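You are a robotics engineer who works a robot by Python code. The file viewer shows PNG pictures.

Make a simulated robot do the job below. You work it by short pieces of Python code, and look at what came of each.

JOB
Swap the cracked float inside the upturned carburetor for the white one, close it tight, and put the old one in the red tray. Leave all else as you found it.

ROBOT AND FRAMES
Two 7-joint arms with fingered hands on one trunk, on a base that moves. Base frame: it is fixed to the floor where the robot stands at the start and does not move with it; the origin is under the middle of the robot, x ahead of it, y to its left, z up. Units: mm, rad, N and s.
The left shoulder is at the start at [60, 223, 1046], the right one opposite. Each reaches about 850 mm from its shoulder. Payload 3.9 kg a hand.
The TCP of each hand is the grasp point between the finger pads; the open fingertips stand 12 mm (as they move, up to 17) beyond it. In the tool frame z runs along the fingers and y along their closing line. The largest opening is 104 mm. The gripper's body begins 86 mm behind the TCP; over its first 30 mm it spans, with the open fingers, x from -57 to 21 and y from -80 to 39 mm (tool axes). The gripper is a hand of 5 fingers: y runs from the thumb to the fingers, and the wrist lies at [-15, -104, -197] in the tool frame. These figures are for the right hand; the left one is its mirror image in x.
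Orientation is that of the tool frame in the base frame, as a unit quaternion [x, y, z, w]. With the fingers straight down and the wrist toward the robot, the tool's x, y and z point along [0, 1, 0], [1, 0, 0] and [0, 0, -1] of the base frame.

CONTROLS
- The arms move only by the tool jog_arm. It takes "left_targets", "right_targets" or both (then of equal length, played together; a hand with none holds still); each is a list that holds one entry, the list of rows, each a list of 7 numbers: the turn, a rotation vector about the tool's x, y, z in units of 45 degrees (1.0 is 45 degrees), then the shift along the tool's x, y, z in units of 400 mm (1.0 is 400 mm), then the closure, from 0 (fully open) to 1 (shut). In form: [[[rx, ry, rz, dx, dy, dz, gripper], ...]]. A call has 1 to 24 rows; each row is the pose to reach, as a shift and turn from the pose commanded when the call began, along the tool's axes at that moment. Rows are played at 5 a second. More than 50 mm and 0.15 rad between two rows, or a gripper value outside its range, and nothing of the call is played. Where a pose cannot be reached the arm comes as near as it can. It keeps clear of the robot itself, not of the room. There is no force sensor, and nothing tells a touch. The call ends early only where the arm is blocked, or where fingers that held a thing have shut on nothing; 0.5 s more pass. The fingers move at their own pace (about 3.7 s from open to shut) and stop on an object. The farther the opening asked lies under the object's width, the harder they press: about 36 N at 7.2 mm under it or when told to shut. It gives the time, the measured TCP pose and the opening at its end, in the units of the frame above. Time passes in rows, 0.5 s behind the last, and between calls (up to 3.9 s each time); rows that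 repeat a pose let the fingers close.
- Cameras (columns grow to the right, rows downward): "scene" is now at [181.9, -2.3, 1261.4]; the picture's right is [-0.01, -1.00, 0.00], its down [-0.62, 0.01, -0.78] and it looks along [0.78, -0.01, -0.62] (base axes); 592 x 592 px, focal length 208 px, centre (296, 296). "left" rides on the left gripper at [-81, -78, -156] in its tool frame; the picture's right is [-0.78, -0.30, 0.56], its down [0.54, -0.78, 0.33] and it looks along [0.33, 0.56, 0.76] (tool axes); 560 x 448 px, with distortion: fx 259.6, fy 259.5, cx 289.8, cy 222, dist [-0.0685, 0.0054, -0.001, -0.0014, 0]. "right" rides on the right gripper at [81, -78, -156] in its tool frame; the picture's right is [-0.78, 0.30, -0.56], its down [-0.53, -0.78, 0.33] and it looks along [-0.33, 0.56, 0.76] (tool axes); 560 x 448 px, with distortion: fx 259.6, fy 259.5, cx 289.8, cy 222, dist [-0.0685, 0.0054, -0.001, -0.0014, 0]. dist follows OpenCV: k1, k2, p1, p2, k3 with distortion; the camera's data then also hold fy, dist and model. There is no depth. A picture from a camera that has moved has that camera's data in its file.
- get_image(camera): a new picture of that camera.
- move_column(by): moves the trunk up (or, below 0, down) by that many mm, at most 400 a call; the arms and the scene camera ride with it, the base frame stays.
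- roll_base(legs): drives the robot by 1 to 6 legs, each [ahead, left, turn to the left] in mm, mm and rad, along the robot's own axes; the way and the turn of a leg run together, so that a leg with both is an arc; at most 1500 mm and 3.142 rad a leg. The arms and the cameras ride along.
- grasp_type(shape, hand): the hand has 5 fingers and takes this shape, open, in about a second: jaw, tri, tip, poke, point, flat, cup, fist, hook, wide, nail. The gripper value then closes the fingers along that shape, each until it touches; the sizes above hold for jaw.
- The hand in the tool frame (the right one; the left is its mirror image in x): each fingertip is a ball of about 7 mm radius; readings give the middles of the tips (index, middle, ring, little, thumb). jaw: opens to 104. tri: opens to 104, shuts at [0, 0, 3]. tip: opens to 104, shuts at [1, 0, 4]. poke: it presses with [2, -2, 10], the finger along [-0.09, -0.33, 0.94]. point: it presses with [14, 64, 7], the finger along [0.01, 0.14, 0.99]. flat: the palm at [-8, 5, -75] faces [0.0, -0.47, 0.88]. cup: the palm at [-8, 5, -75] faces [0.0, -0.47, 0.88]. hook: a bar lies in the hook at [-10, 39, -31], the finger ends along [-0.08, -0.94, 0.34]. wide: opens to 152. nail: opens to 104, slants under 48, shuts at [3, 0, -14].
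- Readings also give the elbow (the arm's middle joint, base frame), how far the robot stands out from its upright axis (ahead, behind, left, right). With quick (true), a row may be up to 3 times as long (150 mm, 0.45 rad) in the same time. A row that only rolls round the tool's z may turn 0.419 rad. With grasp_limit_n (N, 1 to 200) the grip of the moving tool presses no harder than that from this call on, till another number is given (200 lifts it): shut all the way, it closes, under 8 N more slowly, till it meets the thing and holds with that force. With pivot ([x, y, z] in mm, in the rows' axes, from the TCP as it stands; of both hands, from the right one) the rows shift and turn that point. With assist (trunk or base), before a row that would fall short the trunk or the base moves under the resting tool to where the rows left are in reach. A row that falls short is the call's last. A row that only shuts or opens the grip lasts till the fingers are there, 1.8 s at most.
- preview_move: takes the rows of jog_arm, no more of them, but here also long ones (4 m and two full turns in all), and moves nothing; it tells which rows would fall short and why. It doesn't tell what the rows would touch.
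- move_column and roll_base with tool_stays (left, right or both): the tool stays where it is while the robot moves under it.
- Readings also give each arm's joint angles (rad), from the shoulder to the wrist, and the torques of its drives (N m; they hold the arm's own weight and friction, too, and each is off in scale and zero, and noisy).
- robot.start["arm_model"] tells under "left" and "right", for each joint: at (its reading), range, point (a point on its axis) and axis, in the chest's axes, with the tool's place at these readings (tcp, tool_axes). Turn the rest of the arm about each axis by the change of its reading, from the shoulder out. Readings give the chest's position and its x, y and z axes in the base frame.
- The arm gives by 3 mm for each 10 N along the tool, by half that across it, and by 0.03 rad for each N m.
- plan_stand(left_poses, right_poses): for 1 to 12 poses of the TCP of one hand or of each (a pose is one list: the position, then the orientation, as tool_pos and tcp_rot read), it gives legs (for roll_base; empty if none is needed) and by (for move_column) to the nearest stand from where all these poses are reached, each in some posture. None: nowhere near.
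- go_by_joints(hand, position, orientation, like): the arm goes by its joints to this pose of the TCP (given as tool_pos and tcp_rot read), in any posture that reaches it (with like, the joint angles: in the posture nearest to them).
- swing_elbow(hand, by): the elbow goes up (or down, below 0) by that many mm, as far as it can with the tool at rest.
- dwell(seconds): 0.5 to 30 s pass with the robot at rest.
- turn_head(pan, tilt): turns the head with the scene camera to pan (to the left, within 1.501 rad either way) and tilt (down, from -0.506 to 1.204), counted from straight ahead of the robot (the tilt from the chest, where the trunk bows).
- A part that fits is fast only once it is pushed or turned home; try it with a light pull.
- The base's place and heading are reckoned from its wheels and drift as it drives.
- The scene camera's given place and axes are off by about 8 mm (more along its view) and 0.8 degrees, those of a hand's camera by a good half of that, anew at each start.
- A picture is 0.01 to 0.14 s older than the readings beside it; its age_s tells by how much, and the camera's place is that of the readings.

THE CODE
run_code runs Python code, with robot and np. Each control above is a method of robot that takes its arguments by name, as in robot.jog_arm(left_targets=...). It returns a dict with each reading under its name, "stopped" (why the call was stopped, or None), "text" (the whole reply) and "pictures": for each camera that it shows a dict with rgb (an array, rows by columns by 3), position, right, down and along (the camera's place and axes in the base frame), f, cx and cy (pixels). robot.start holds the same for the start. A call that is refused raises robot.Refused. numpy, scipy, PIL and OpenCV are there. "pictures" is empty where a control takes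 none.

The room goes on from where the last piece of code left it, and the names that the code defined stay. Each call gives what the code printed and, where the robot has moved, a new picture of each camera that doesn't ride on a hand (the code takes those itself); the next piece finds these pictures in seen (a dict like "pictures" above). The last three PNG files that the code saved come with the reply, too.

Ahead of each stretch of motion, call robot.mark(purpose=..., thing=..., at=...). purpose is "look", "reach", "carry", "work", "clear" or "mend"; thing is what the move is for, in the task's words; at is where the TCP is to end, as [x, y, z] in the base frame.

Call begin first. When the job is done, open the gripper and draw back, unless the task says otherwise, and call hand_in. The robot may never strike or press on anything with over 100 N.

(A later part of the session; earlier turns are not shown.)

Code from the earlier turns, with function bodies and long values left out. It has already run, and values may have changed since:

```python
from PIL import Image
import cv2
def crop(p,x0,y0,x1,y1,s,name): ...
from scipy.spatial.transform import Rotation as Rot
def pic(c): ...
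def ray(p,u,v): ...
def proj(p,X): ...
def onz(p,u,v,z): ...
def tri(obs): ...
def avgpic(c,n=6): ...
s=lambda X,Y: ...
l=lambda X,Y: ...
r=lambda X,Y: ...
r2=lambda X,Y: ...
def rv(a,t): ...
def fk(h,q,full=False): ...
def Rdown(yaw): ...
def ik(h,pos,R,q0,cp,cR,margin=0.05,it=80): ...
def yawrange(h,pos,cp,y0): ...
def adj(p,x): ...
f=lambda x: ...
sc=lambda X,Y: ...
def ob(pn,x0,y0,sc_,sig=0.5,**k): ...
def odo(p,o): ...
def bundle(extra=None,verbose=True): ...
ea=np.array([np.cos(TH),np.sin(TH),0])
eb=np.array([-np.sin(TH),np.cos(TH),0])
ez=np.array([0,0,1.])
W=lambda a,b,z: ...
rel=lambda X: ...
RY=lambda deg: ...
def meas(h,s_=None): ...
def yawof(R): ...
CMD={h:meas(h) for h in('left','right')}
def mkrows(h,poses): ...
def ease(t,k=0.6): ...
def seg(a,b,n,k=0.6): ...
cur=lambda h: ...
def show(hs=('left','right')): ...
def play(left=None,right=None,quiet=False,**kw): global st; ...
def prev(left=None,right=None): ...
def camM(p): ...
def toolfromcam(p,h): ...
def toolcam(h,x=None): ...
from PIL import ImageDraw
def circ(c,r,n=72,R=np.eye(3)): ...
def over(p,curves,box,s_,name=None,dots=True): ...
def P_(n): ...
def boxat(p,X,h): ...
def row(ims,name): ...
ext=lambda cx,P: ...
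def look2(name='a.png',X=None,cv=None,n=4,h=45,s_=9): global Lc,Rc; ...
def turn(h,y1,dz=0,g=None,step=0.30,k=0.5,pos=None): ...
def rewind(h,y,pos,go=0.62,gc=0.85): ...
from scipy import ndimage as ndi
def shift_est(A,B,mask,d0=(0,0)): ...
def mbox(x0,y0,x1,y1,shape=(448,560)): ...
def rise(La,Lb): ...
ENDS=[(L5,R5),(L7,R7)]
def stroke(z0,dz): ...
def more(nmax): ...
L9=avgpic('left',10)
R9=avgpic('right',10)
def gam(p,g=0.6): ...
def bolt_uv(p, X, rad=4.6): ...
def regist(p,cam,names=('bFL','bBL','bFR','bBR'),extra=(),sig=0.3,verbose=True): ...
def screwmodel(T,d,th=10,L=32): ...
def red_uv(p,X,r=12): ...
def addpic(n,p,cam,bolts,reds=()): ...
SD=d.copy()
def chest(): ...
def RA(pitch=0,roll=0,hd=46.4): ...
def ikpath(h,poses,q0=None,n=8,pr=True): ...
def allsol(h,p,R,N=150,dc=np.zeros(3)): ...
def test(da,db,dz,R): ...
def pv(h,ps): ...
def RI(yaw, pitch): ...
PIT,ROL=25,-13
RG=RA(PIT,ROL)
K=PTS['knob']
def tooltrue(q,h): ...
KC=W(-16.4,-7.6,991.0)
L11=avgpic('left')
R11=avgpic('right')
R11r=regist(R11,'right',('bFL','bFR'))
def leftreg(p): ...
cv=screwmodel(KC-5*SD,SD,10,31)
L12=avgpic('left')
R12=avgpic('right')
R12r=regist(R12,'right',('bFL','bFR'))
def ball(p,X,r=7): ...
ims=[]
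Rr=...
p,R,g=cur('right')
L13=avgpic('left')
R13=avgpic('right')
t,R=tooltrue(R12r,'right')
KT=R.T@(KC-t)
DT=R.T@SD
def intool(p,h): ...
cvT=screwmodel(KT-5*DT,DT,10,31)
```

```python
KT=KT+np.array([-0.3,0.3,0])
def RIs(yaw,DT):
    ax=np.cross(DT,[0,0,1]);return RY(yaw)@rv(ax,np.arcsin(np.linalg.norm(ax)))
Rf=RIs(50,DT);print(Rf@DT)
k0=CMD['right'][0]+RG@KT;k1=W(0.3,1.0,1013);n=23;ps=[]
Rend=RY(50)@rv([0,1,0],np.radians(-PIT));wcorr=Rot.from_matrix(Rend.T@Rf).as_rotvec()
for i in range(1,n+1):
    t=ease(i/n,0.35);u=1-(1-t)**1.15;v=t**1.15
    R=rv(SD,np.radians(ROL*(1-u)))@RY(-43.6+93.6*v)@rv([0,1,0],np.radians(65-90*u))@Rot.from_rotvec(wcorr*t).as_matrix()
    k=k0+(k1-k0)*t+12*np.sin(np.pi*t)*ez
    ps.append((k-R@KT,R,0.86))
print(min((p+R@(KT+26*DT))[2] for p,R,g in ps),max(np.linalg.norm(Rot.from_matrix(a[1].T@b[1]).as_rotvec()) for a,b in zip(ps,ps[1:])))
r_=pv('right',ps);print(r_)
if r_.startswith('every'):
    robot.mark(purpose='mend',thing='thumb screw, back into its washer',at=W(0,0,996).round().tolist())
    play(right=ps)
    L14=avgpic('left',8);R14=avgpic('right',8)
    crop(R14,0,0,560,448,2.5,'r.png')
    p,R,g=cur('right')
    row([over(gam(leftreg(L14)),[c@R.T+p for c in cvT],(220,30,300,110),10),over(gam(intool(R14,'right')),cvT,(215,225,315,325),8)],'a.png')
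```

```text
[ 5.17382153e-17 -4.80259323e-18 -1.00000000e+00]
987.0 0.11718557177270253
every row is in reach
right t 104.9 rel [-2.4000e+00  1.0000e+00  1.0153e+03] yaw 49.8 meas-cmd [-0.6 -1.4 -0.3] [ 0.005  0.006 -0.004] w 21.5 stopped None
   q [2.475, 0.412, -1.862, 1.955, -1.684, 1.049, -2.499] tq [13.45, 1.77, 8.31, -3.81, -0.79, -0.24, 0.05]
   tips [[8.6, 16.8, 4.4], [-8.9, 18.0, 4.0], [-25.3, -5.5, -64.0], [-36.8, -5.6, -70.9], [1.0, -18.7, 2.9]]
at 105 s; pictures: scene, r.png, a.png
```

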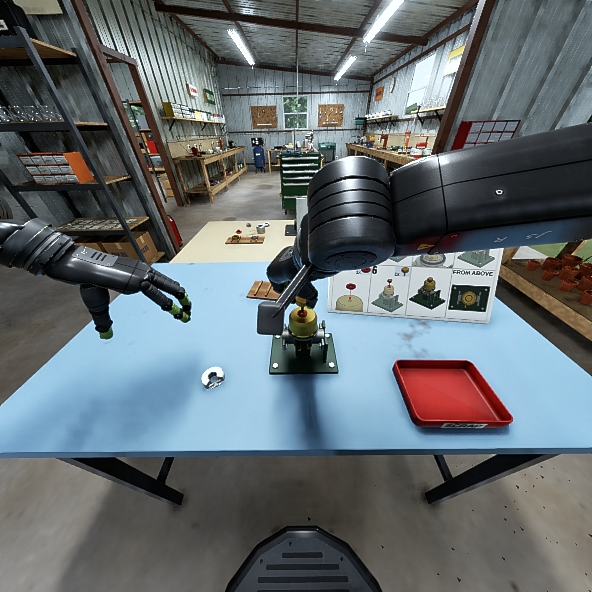

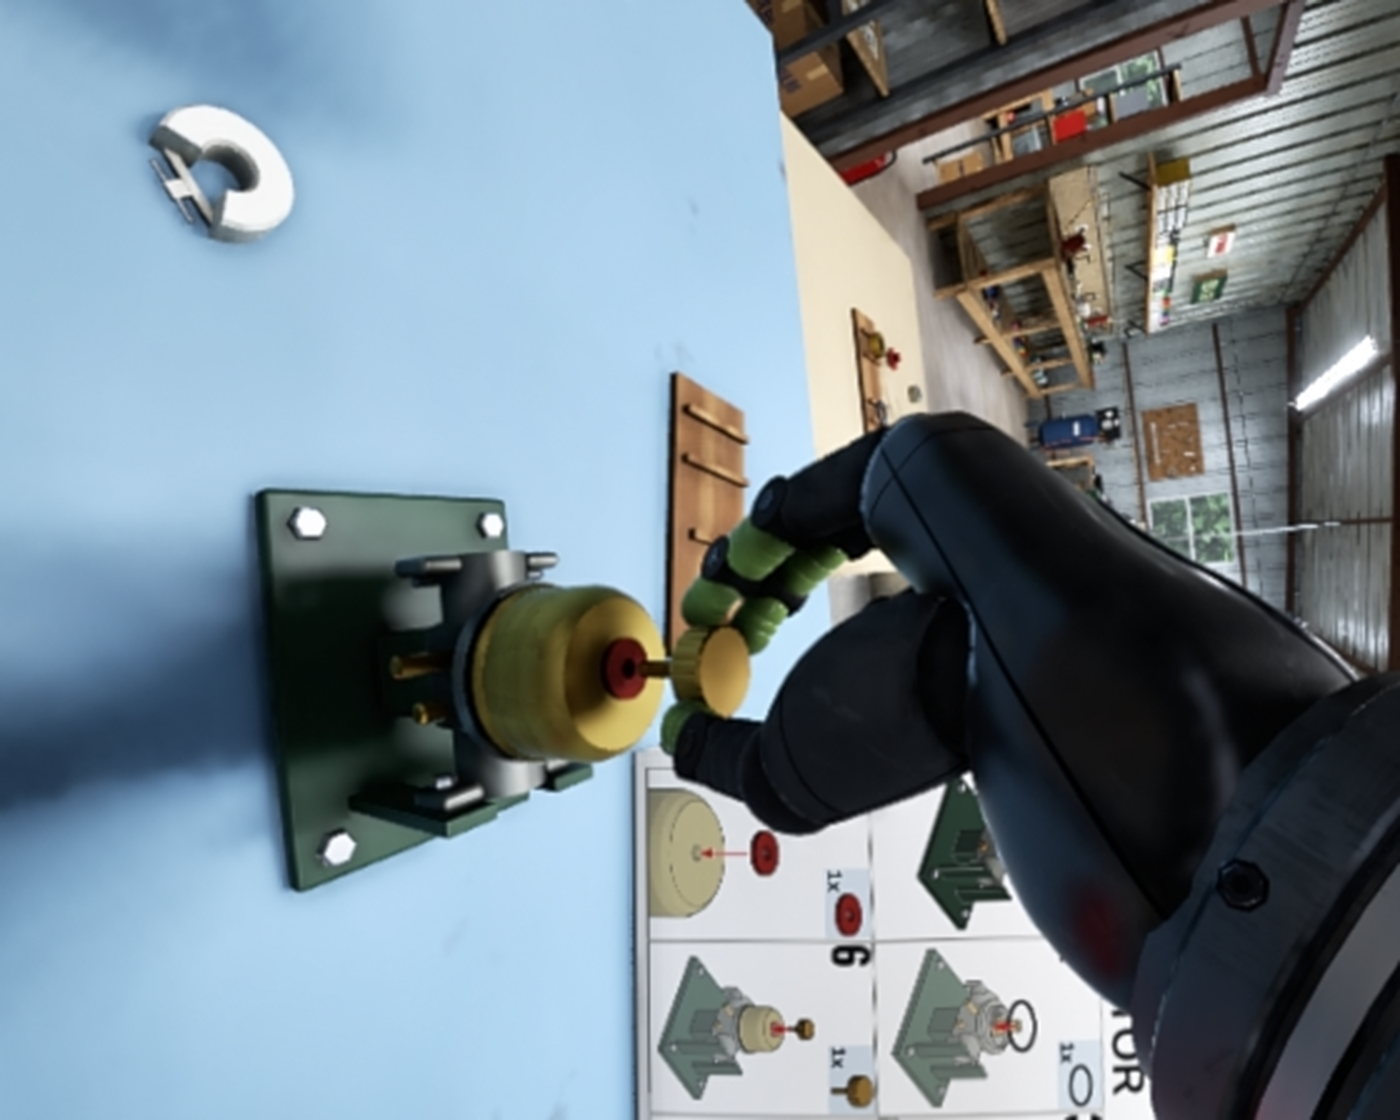

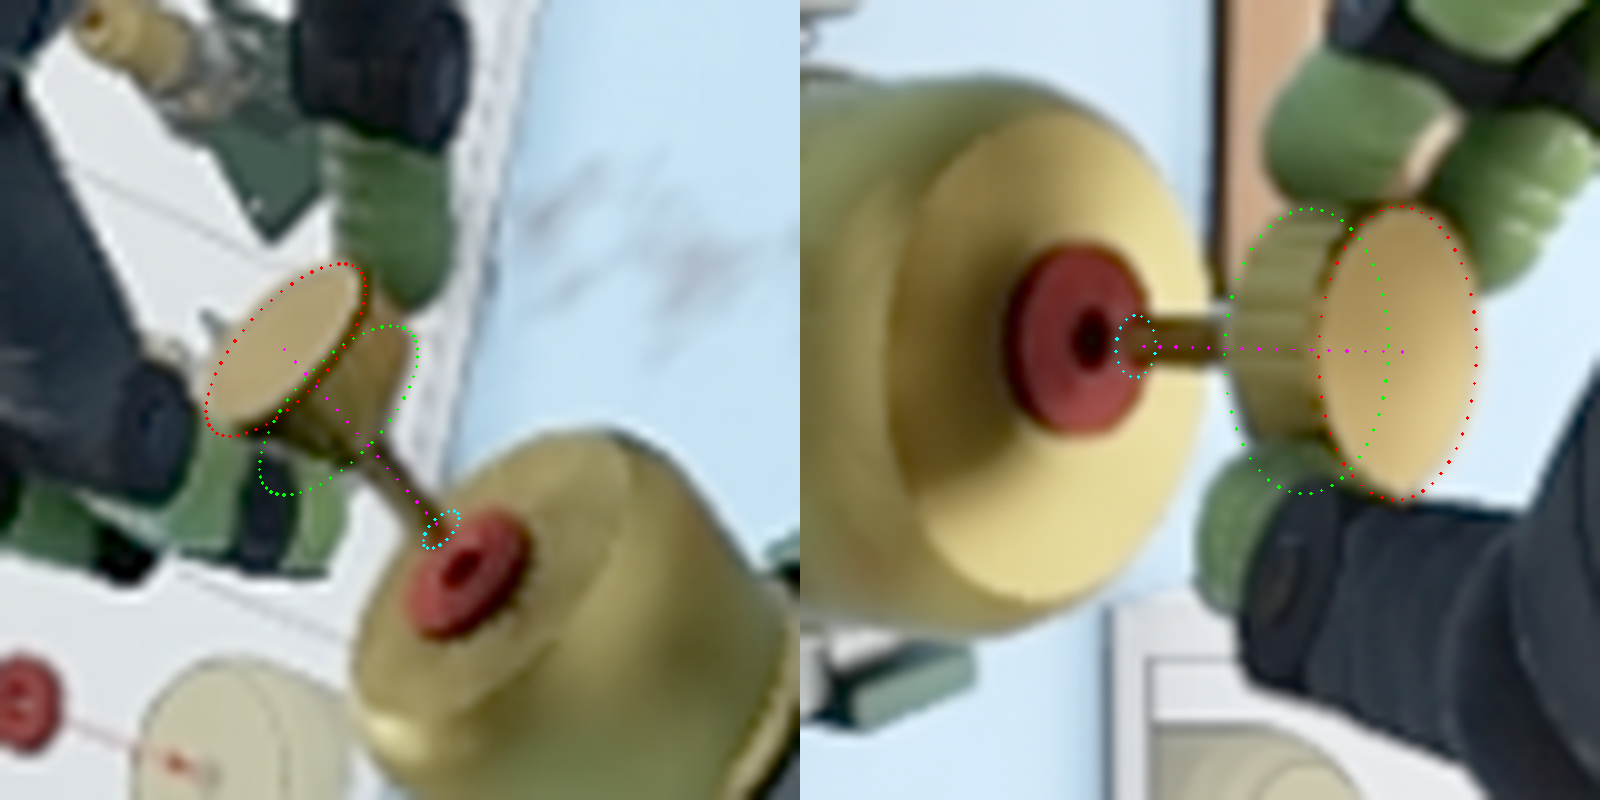

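```python
R14r=regist(R14,'right');L14r=leftreg(L14)
hole,e=tri([(R14r,215+291/8,225+340/8),(L14r,220+462/10,30+567/10)]);print(rel(hole),e)
vl=np.array([hole+ez*z for z in np.arange(0,40,2)])
cvh=[circ(hole,3,20),circ(hole,9.5,40),vl,circ(np.r_[K[:2],978],23.5)]
row([over(gam(L14r),cvh,(238,54,280,98),18),over(gam(R14r),cvh,(236,245,280,289),18)],'a.png')
row([over(gam(R14r),cvh,(220,228,300,308),13)],'b.png')
```

```text
right before [[1.2, 0.2], [0.8, 0.4], [0.5, 0.6], [-1.3, 2.7]] after [ 0.2 -0.1  0.  -0.2  0.1  0.  -1.7  2. ] [-0.0033  0.0007  0.0033] [ 0.7  0.1 -0. ]
[8.000e-01 7.000e-01 9.799e+02] [0.8, 0.8]
at 105 s; pictures: a.png, b.png
```

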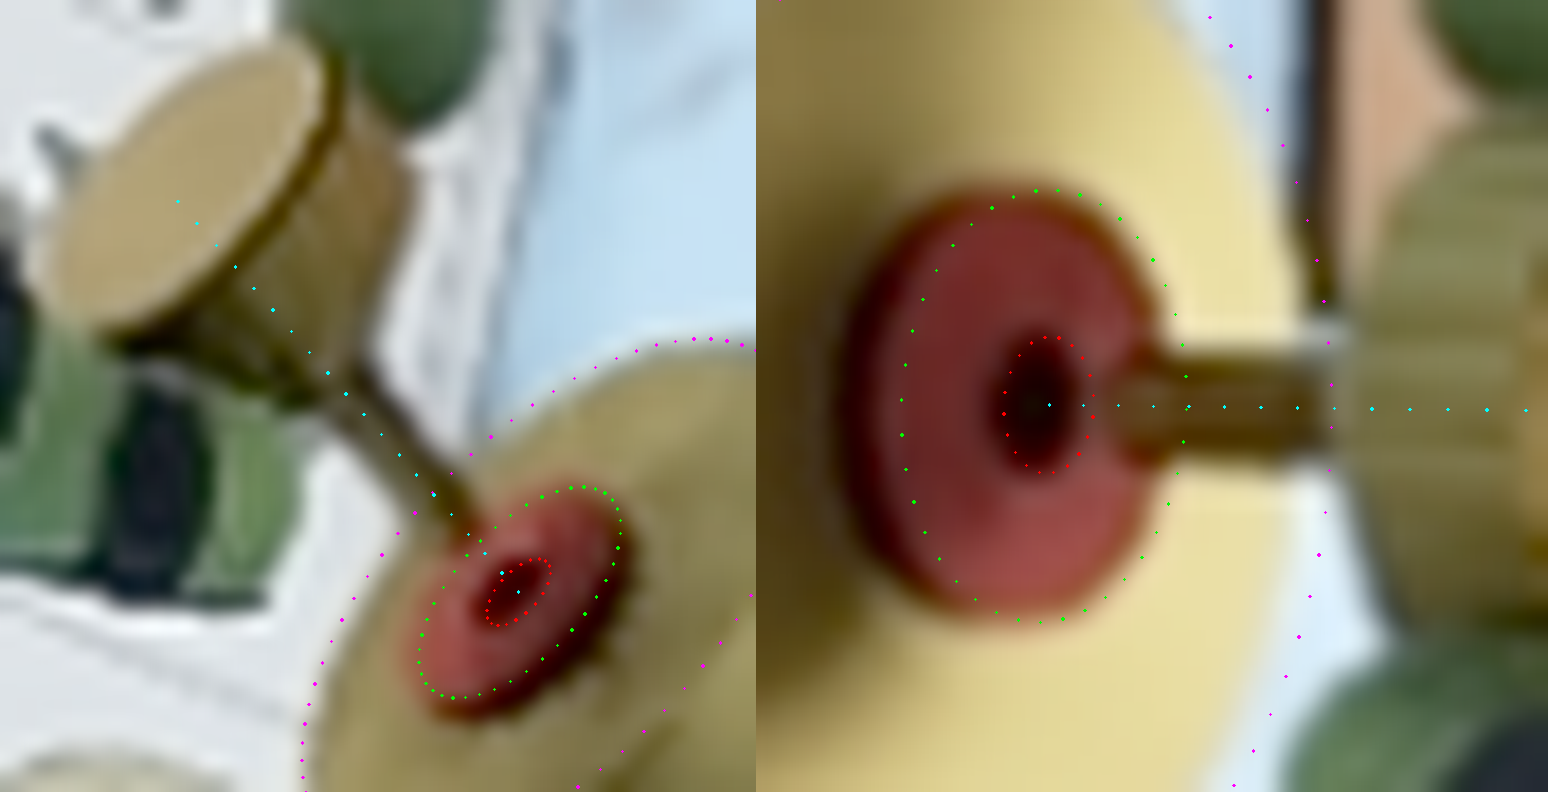

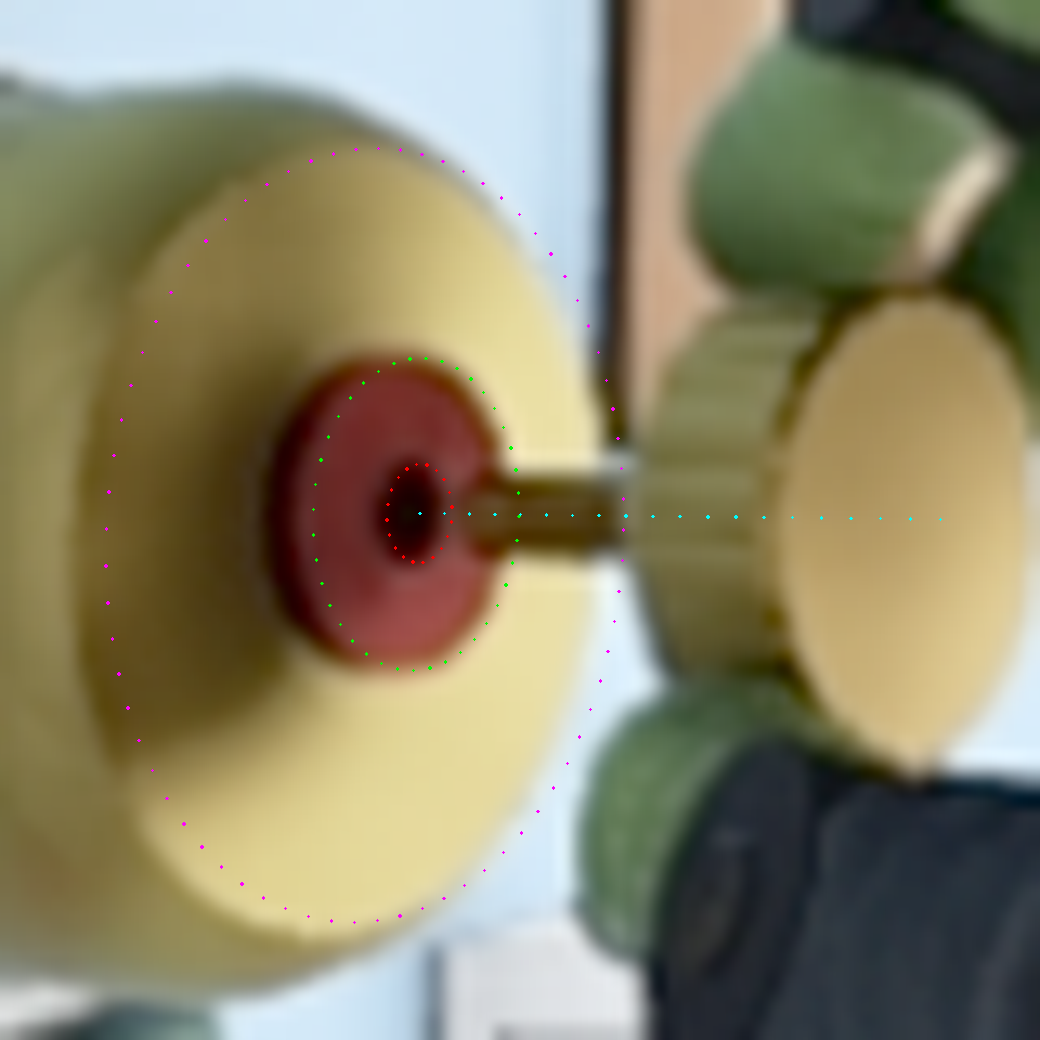

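```python
def prof(q,X,half=14,zs=(0,),step=0.5):
    d=X-q['position'];u=np.cross(d,ez);u/=np.linalg.norm(u);ts=np.arange(-half,half+.01,step);o=0
    for z in zs:
        uv=proj(q,X+z*ez+ts[:,None]*u)-0.5
        o=o+np.stack([ndi.map_coordinates(q['rgb'][...,c].astype(float),[uv[:,1],uv[:,0]],order=3) for c in range(3)],1)
    return ts,o/len(zs),u
def upright(q,X,half=30,z0=-25,z1=45,s_=11,g=0.6,grid=5):
    d=X-q['position'];u=np.cross(d,ez);u/=np.linalg.norm(u)
    ts=(np.arange(int(2*half*s_))+.5)/s_-half;zs=z1-(np.arange(int((z1-z0)*s_))+.5)/s_
    T,Z=np.meshgrid(ts,zs);uv=(proj(q,X+T.reshape(-1,1)*u+Z.reshape(-1,1)*ez)-0.5).astype(np.float32).reshape(*T.shape,2)
    im=Image.fromarray(cv2.remap(gam(q,g)['rgb'],uv[...,0],uv[...,1],cv2.INTER_LANCZOS4));dr=ImageDraw.Draw(im)
    for z in np.arange(np.ceil(z0/grid)*grid,z1,grid):
        for t in np.arange(-(half//grid)*grid,half,grid):
            x=(t+half)*s_;y=(z1-z)*s_;dr.ellipse([x-1.3,y-1.3,x+1.3,y+1.3],fill='cyan' if t==0 or z==0 else 'blue')
    print('picture right is (a,b)=',(u@ea).round(2),(u@eb).round(2))
    return im
R14r=regist(R14,'right',('bFL','bBL','bFR'))
row([upright(q,np.r_[K[:2],980],s_=12) for q in(L14r,R14r)],'a.png')
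```

```text
right before [[1.2, 0.2], [0.8, 0.4], [0.5, 0.6]] after [ 0.3 -0.1 -0.  -0.  -0.1  0.1] [-0.002   0.0013  0.0018] [ 0.6  0.1 -0.2]
picture right is (a,b)= -0.89 -0.45
picture right is (a,b)= -0.19 -0.98
at 105 s; pictures: a.png
```

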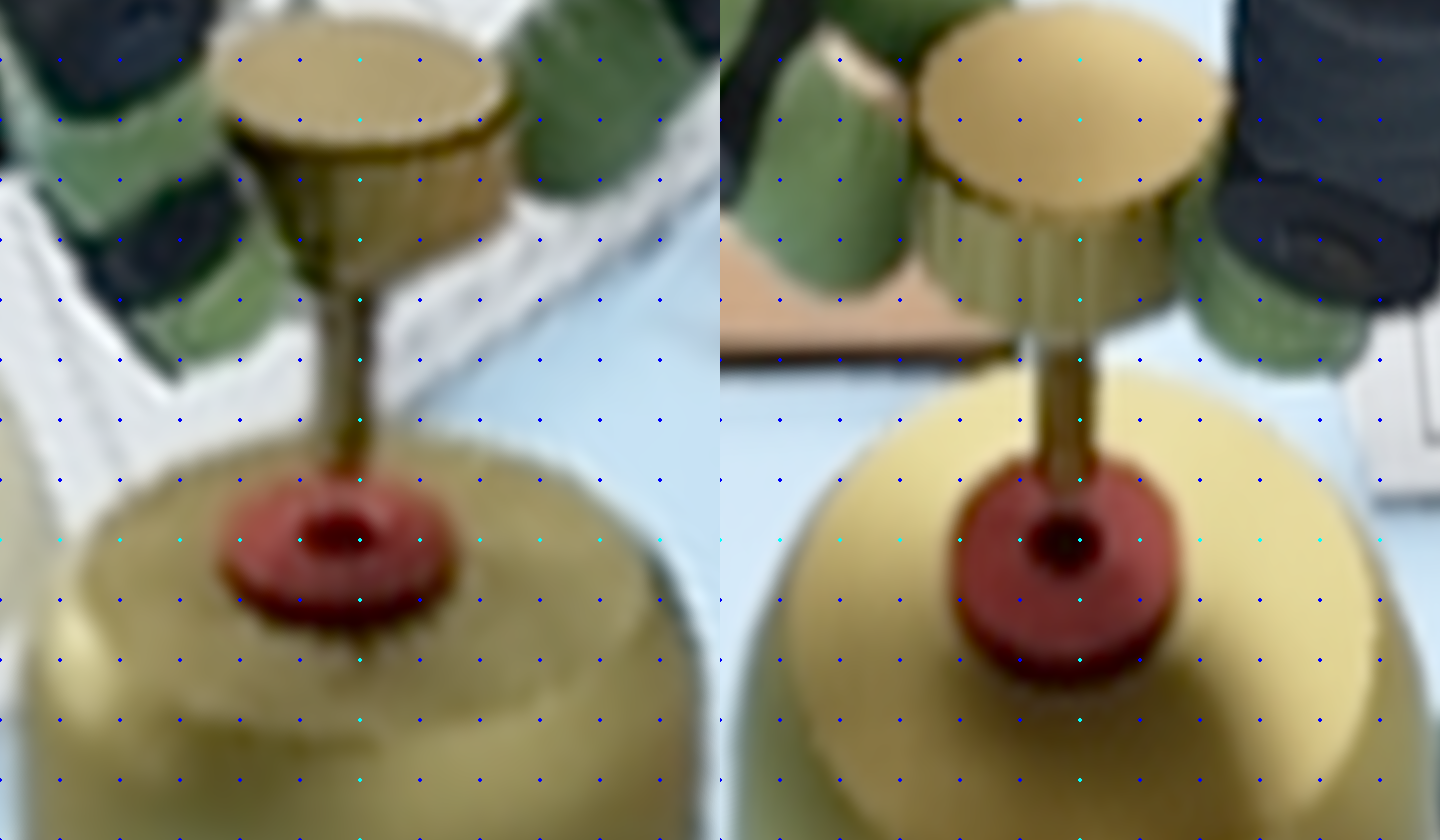

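```python
def nudge(h,da=0,db=0,dz=0,rot=None,piv=None,g=None,base=None):
    p,R,g0=base or cur(h)
    if rot is not None:
        c=p+R@piv;Q=Rot.from_rotvec(rot).as_matrix();R=Q@R;p=c-R@piv
    return (p+da*ea+db*eb+dz*ez,R,g0 if g is None else g)
TIPT=KT+26*DT
a1=nudge('right',0.3,0,-4,rot=eb*0.042,piv=TIPT)
a2=nudge('right',0,0,-5,base=a1)
play(right=seg(cur('right'),a1,3,0)+seg(a1,a2,3,0))
def views(X=None,rb=('bFL','bBL','bFR'),name='a.png',**k):
    global Lr,Rr
    Lr=leftreg(avgpic('left'));Rr=regist(avgpic('right'),'right',rb,verbose=False)
    row([upright(q,np.r_[K[:2],980] if X is None else X,s_=12,**k) for q in(Lr,Rr)],name)
views()
```

```text
right t 106.4 rel [-9.0000e-01  2.4000e+00  1.0078e+03] yaw 49.9 meas-cmd [-0.6  0.   1.2] [ 0.003  0.005 -0.003] w 21.5 stopped None
   q [2.45, 0.408, -1.861, 1.927, -1.648, 1.049, -2.536] tq [13.88, 0.95, 8.02, -3.91, -0.77, -0.26, 0.16]
   tips [[8.6, 16.8, 4.4], [-8.9, 18.0, 4.0], [-25.3, -5.5, -64.0], [-36.8, -5.6, -70.9], [1.0, -18.7, 2.9]]
picture right is (a,b)= -0.89 -0.45
picture right is (a,b)= -0.2 -0.98
at 106 s; pictures: scene, a.png
```

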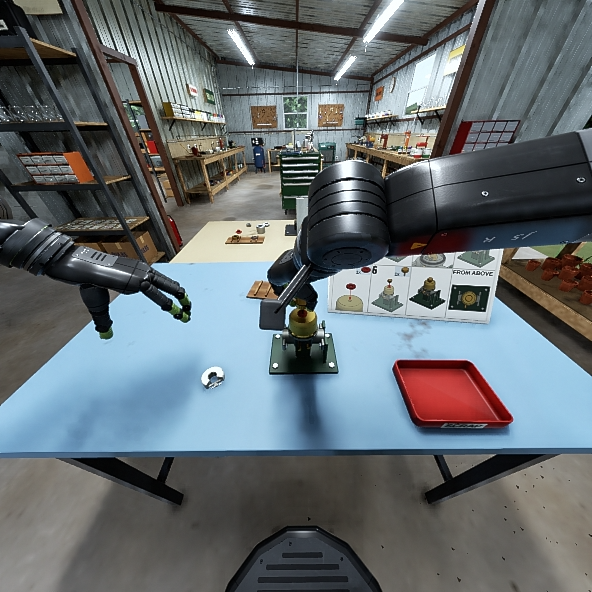

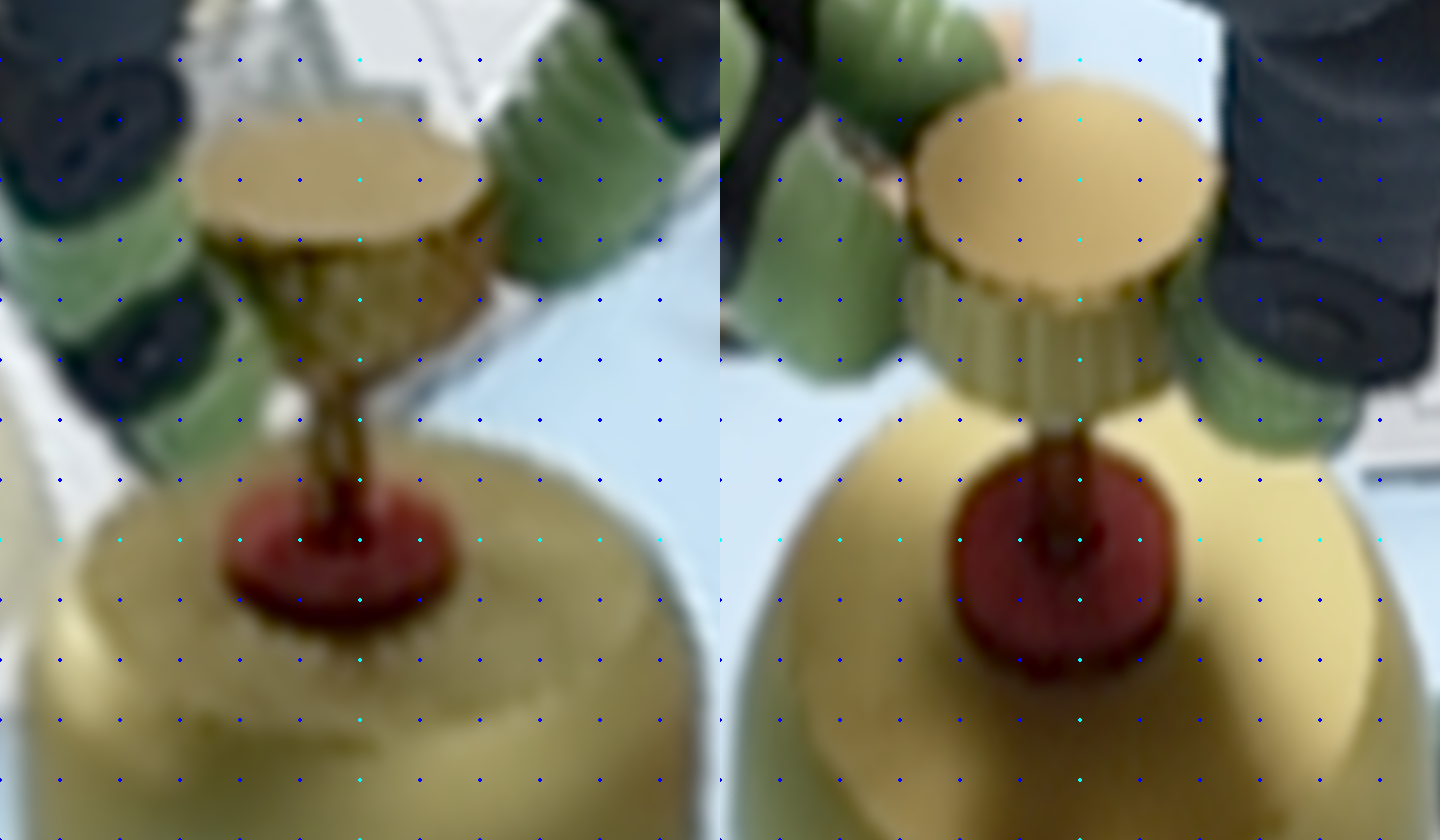

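```python
a1=nudge('right',-0.2,-0.1,-1.2);a2=nudge('right',-1.7,-1.15,0,base=a1);a3=nudge('right',0,0,-3,base=a2)
play(right=[a1]+seg(a1,a2,3,0)+seg(a2,a3,3,0))
views()
```

```text
right t 108.2 rel [  -2.2    1.2 1003. ] yaw 49.9 meas-cmd [0.  0.1 0.6] [ 0.003  0.005 -0.003] w 21.6 stopped None
   q [2.445, 0.412, -1.866, 1.944, -1.663, 1.045, -2.519] tq [13.98, 0.81, 8.32, -4.13, -0.69, -0.24, 0.16]
   tips [[8.2, 16.7, 3.7], [-9.1, 16.3, 3.3], [-25.6, -3.6, -65.4], [-36.8, -5.6, -70.9], [1.0, -18.7, 2.9]]
picture right is (a,b)= -0.89 -0.45
picture right is (a,b)= -0.18 -0.98
at 108 s; pictures: scene, a.png
```

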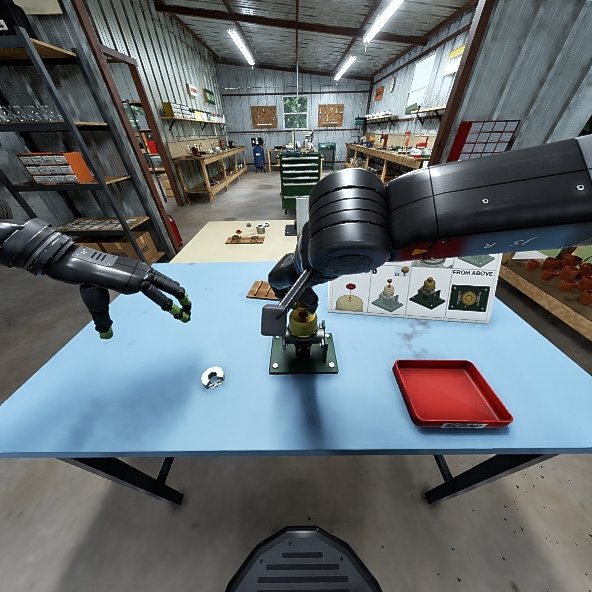

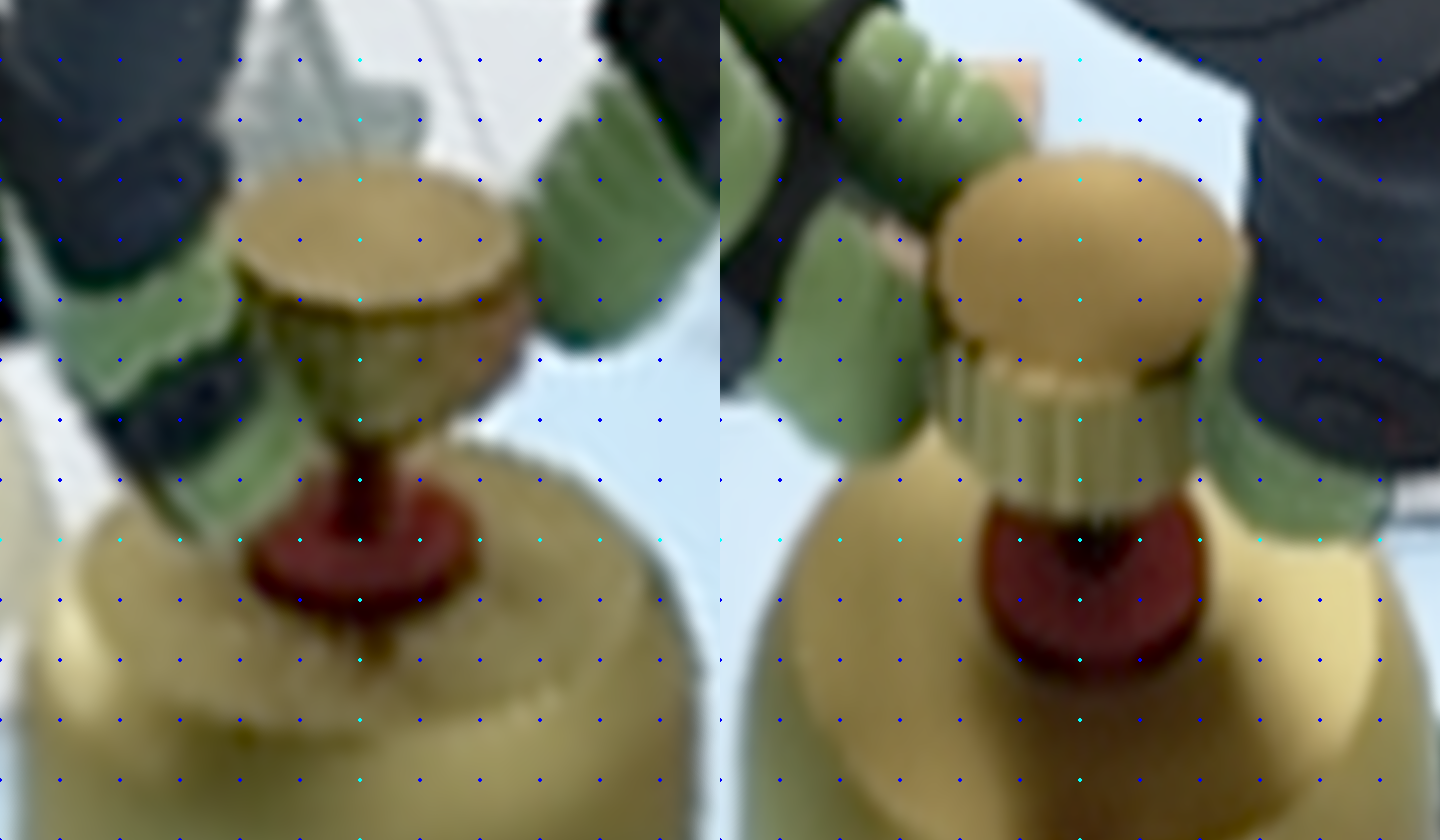

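```python
a1=nudge('right',0.9,0,-6.3)
play(right=seg(cur('right'),a1,5,0.3))
views()
```

```text
right t 109.3 rel [-2.80e+00  5.00e-01  9.95e+02] yaw 49.9 meas-cmd [-1.5 -0.6 -1.1] [ 0.003  0.007 -0.003] w 22.3 stopped None
   q [2.435, 0.41, -1.873, 1.948, -1.681, 1.038, -2.506] tq [14.56, 1.33, 8.27, -4.28, -1.14, -0.21, 0.07]
   tips [[8.2, 16.7, 3.7], [-10.3, 17.2, 2.5], [-25.6, -3.6, -65.4], [-37.9, -6.2, -71.0], [-0.5, -19.3, 3.0]]
picture right is (a,b)= -0.89 -0.45
picture right is (a,b)= -0.19 -0.98
at 109 s; pictures: scene, a.png
```

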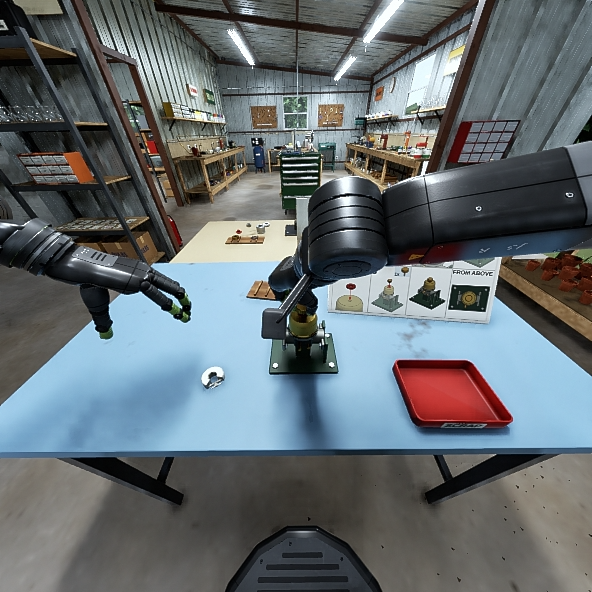

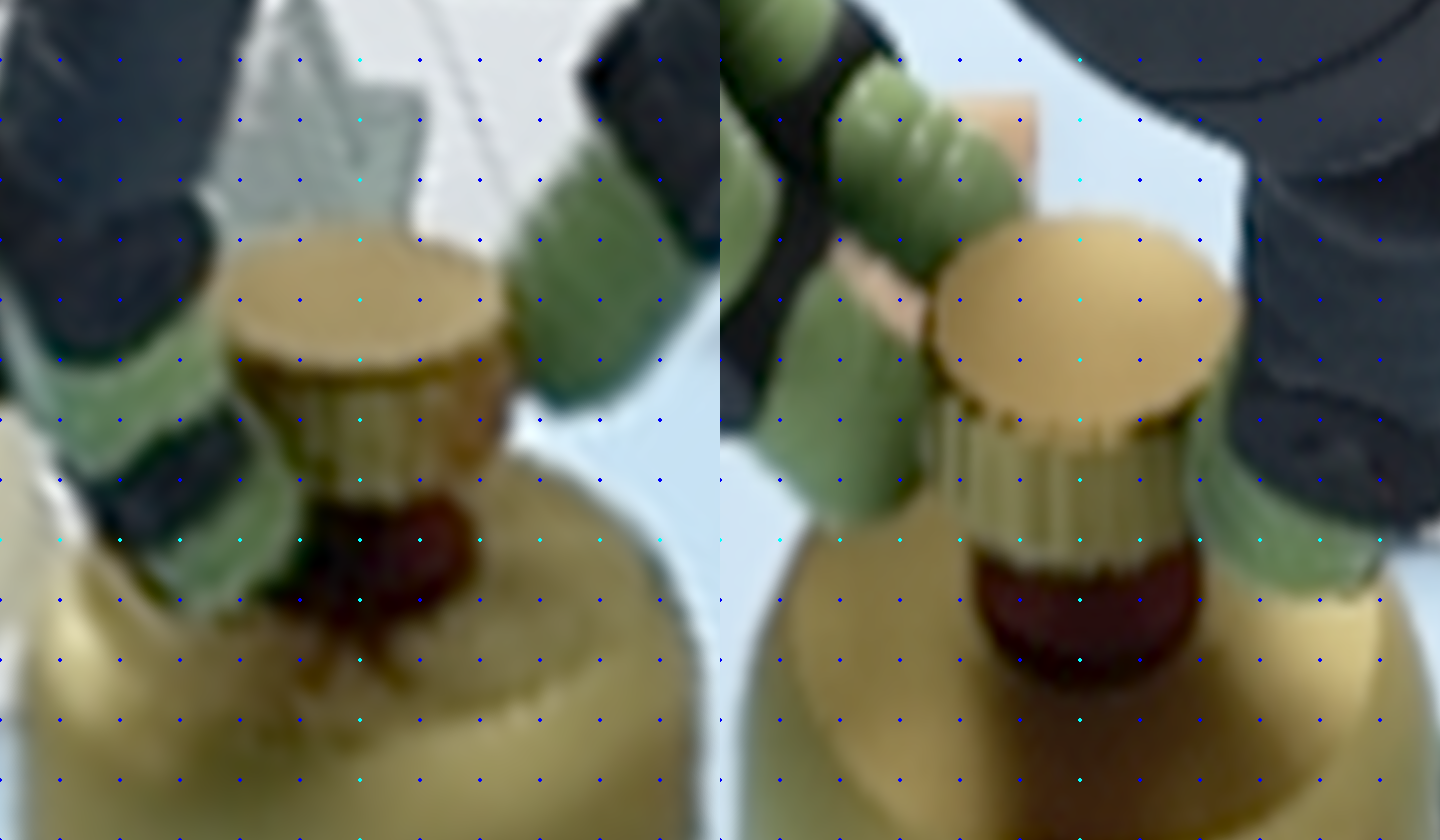

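```python
robot.mark(purpose='reach',thing='carburetor bowl',at=W(0,0,968).round().tolist())
p,R,g=cur('right')
a1=(p,R,0.24);a2=(W(-0.3,-0.2,992),RY(45),0.24);a3=(W(-0.3,-0.2,968),RY(45),0.24)
ps=[(p,R,0.62)]+seg(a1,a2,8,0.4)+seg(a2,a3,5,0.4)
print(pv('right',ps))
play(right=ps,grasp_limit_n=10)
views(np.r_[K[:2],970],half=50,z0=-40,z1=40,rb=('bFL','bFR'))
t,R=tooltrue(Rr,'right');print(rel(t),Rot.from_matrix(R@RY(45).T).as_rotvec())
crop(Rr,0,0,560,448,2.5,'r.png')
```

```text
every row is in reach
right t 113.9 rel [-3.000e-01 -6.000e-01  9.675e+02] yaw 44.6 meas-cmd [ 0.  -0.4 -0.5] [ 0.003  0.005 -0.007] w 78.7 stopped None
   q [2.281, 0.545, -1.841, 1.878, -1.48, 0.899, -2.531] tq [15.72, -0.62, 9.15, -3.05, -0.2, -0.4, 0.05]
   tips [[8.8, 46.1, 3.9], [-7.6, 46.6, 2.5], [-25.0, -6.7, -54.7], [-35.5, -8.1, -62.5], [0.3, -47.7, 3.6]]
picture right is (a,b)= -0.89 -0.45
picture right is (a,b)= -0.01 -1.0
[-6.000e-01 -5.000e-01  9.675e+02] [ 0.00212893  0.00344491 -0.00423814]
at 114 s; pictures: scene, r.png
```

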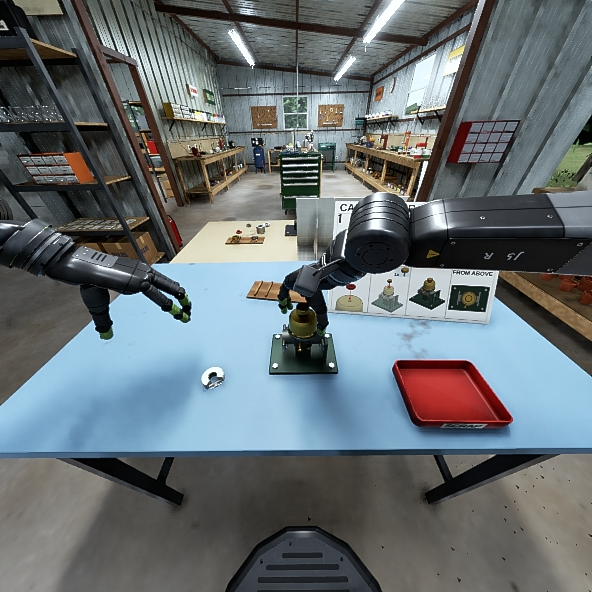

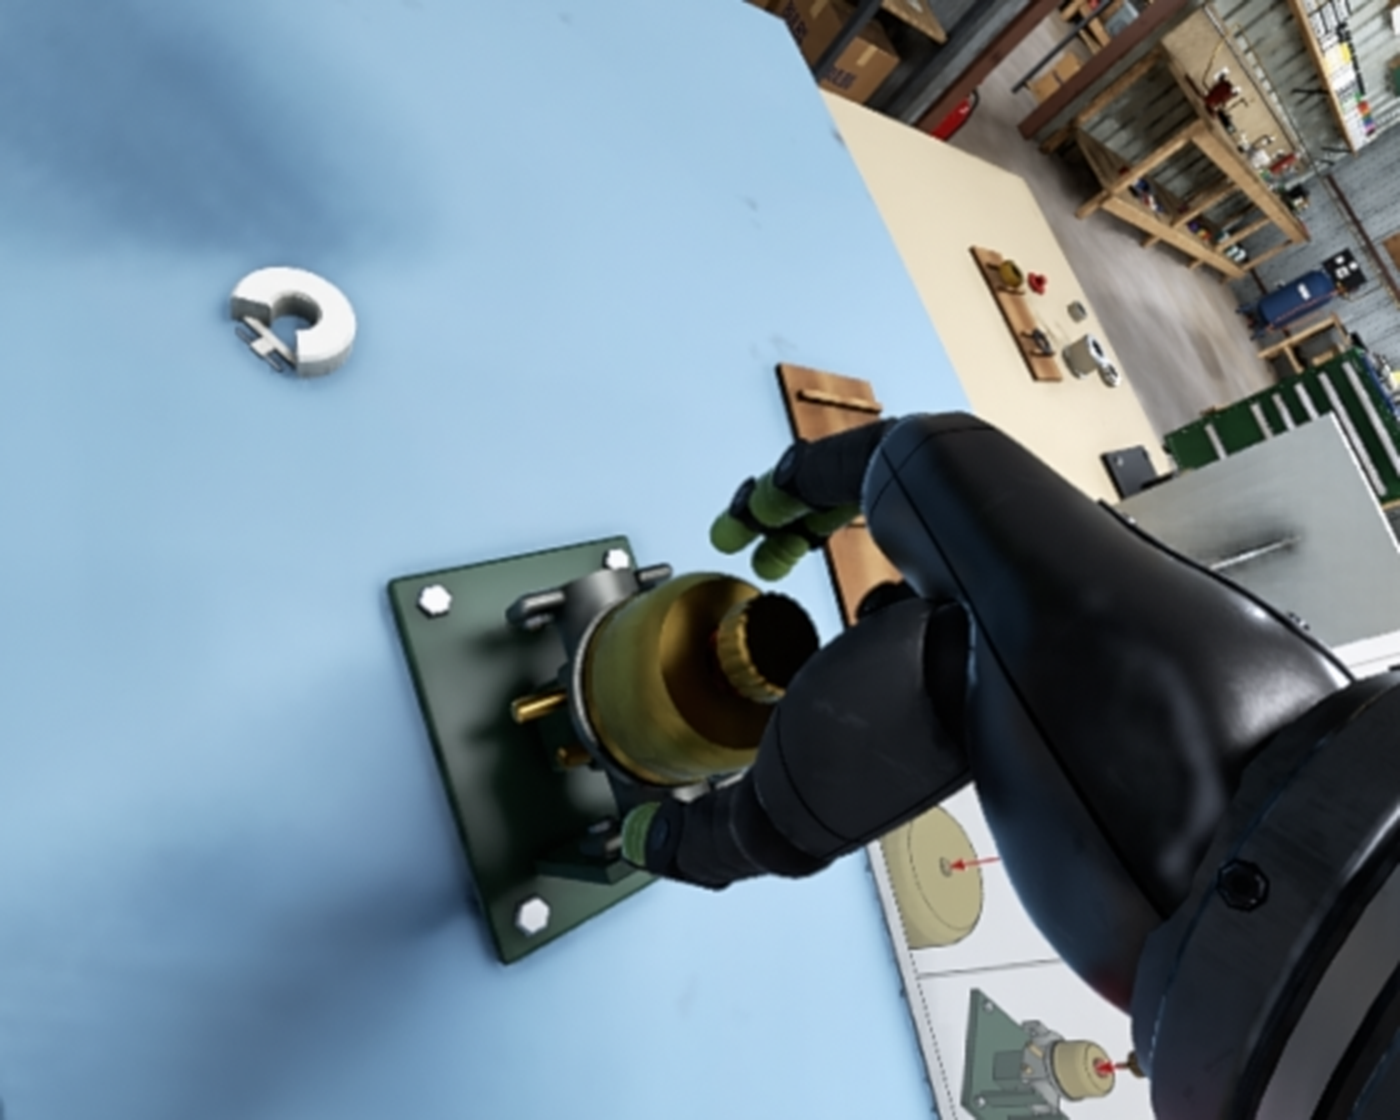

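```python
L15r,R15r=Lr,Rr
p,R,g=cur('right')
play(right=[(p,R,0.58)],grasp_limit_n=10)
views(np.r_[K[:2],970],half=35,z0=-45,z1=40,rb=('bFL','bFR'),name='b.png')
L16r,R16r=Lr,Rr;BOWL_CMD=cur('right');BOWL_TRUE=tooltrue(Rr,'right');print(rel(BOWL_TRUE[0]))
```

```text
right t 115.5 rel [-6.000e-01  1.700e+00  9.674e+02] yaw 44.6 meas-cmd [-0.3  1.9 -0.6] [ 0.003  0.005 -0.007] w 51.1 stopped None
   q [2.279, 0.543, -1.841, 1.876, -1.482, 0.899, -2.531] tq [15.52, 0.5, 9.44, -3.28, -0.25, -0.45, 0.11]
   tips [[8.7, 31.6, 4.3], [-9.1, 32.6, 2.7], [-25.4, -7.1, -59.7], [-35.6, -8.1, -66.4], [0.1, -35.6, 3.7]]
picture right is (a,b)= -0.89 -0.45
picture right is (a,b)= -0.02 -1.0
[-1.000e-01  3.000e-01  9.672e+02]
at 116 s; pictures: scene, b.png
```

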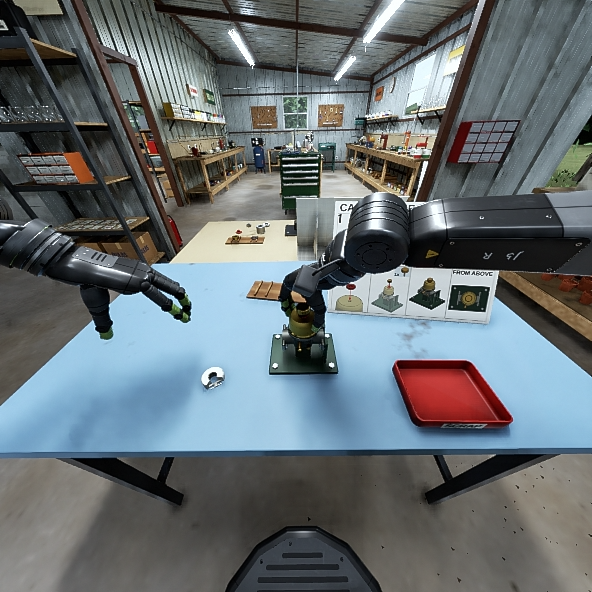

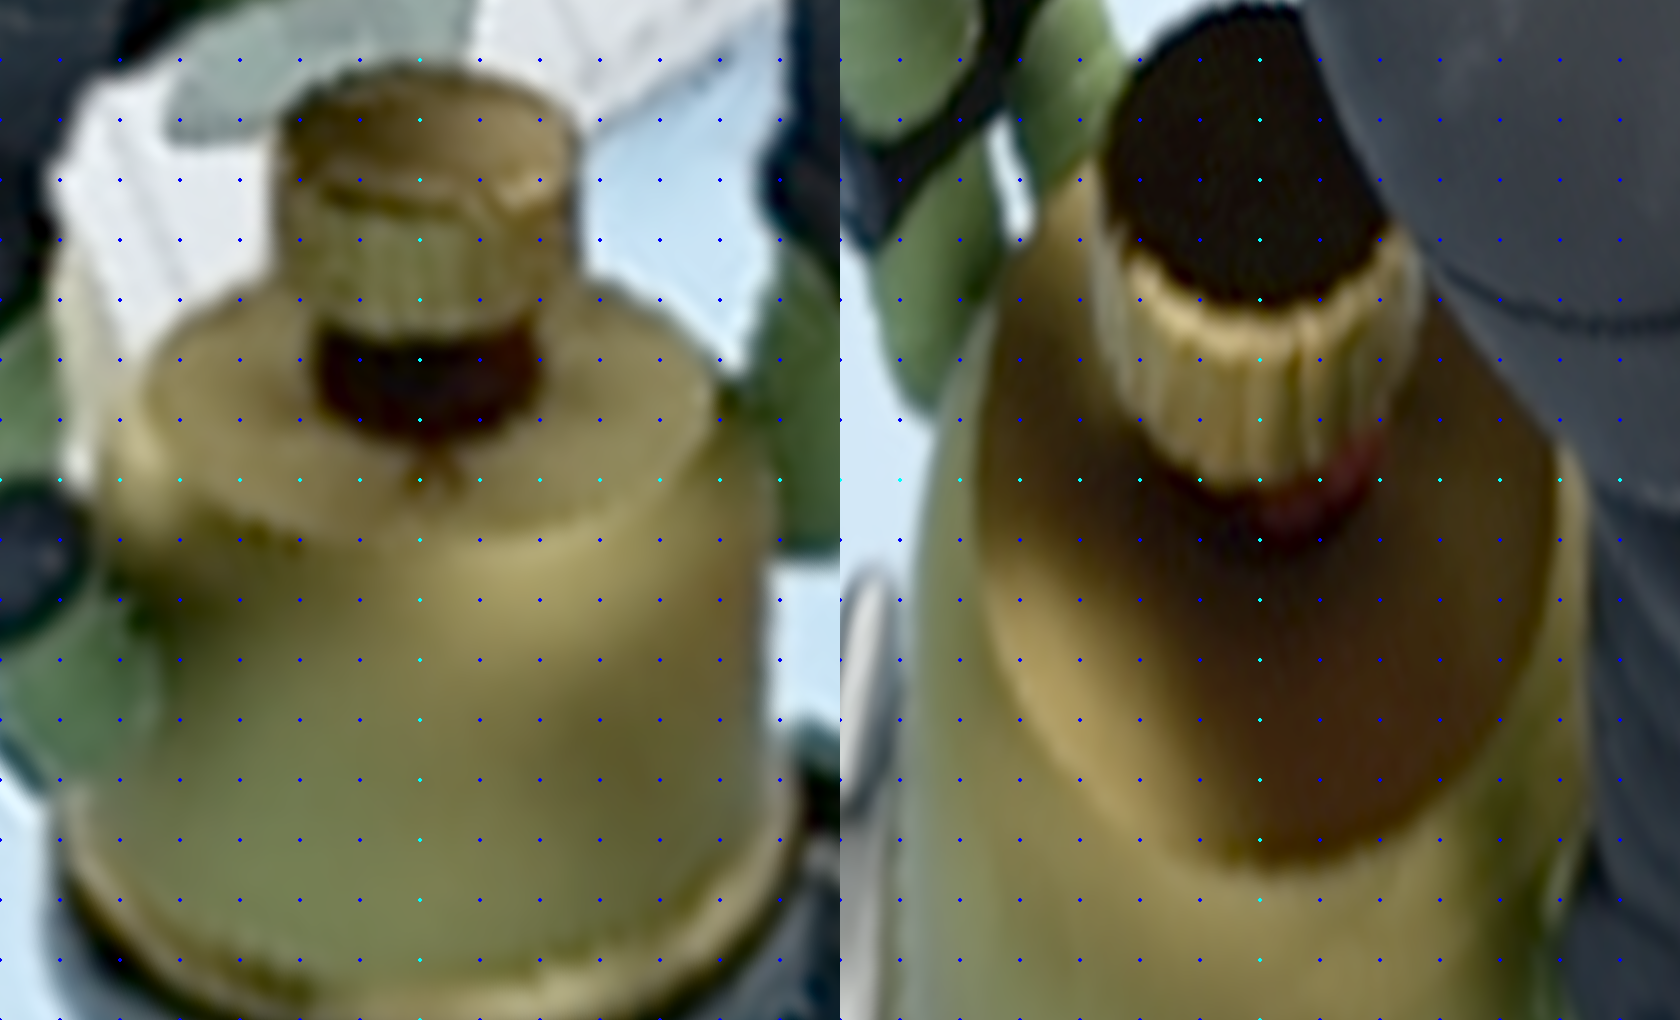

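```python
robot.mark(purpose='carry',thing='carburetor bowl with its washer and screw',at=W(-20,-410,1020).round().tolist())
play(right=seg(cur('right'),nudge('right',0,0,16),6,0.5))
views(np.r_[K[:2],986],half=35,z0=-65,z1=40,rb=('bFL','bFR'),name='b.png')
L17r,R17r=Lr,Rr;print(rel(tooltrue(Rr,'right')[0]))
```

```text
right t 117.1 rel [1.000e-01 2.100e+00 9.839e+02] yaw 44.6 meas-cmd [ 0.4  2.3 -0.1] [ 0.003  0.005 -0.007] w 50.7 stopped None
   q [2.297, 0.541, -1.813, 1.852, -1.44, 0.932, -2.557] tq [16.44, -0.65, 9.82, -3.36, -0.16, -0.42, 0.15]
   tips [[8.7, 31.6, 4.3], [-7.8, 31.0, 3.5], [-25.0, -3.6, -65.0], [-37.1, -6.1, -70.9], [0.1, -35.6, 3.7]]
picture right is (a,b)= -0.89 -0.45
picture right is (a,b)= -0.02 -1.0
[3.000e-01 6.000e-01 9.838e+02]
at 117 s; pictures: scene, b.png
```

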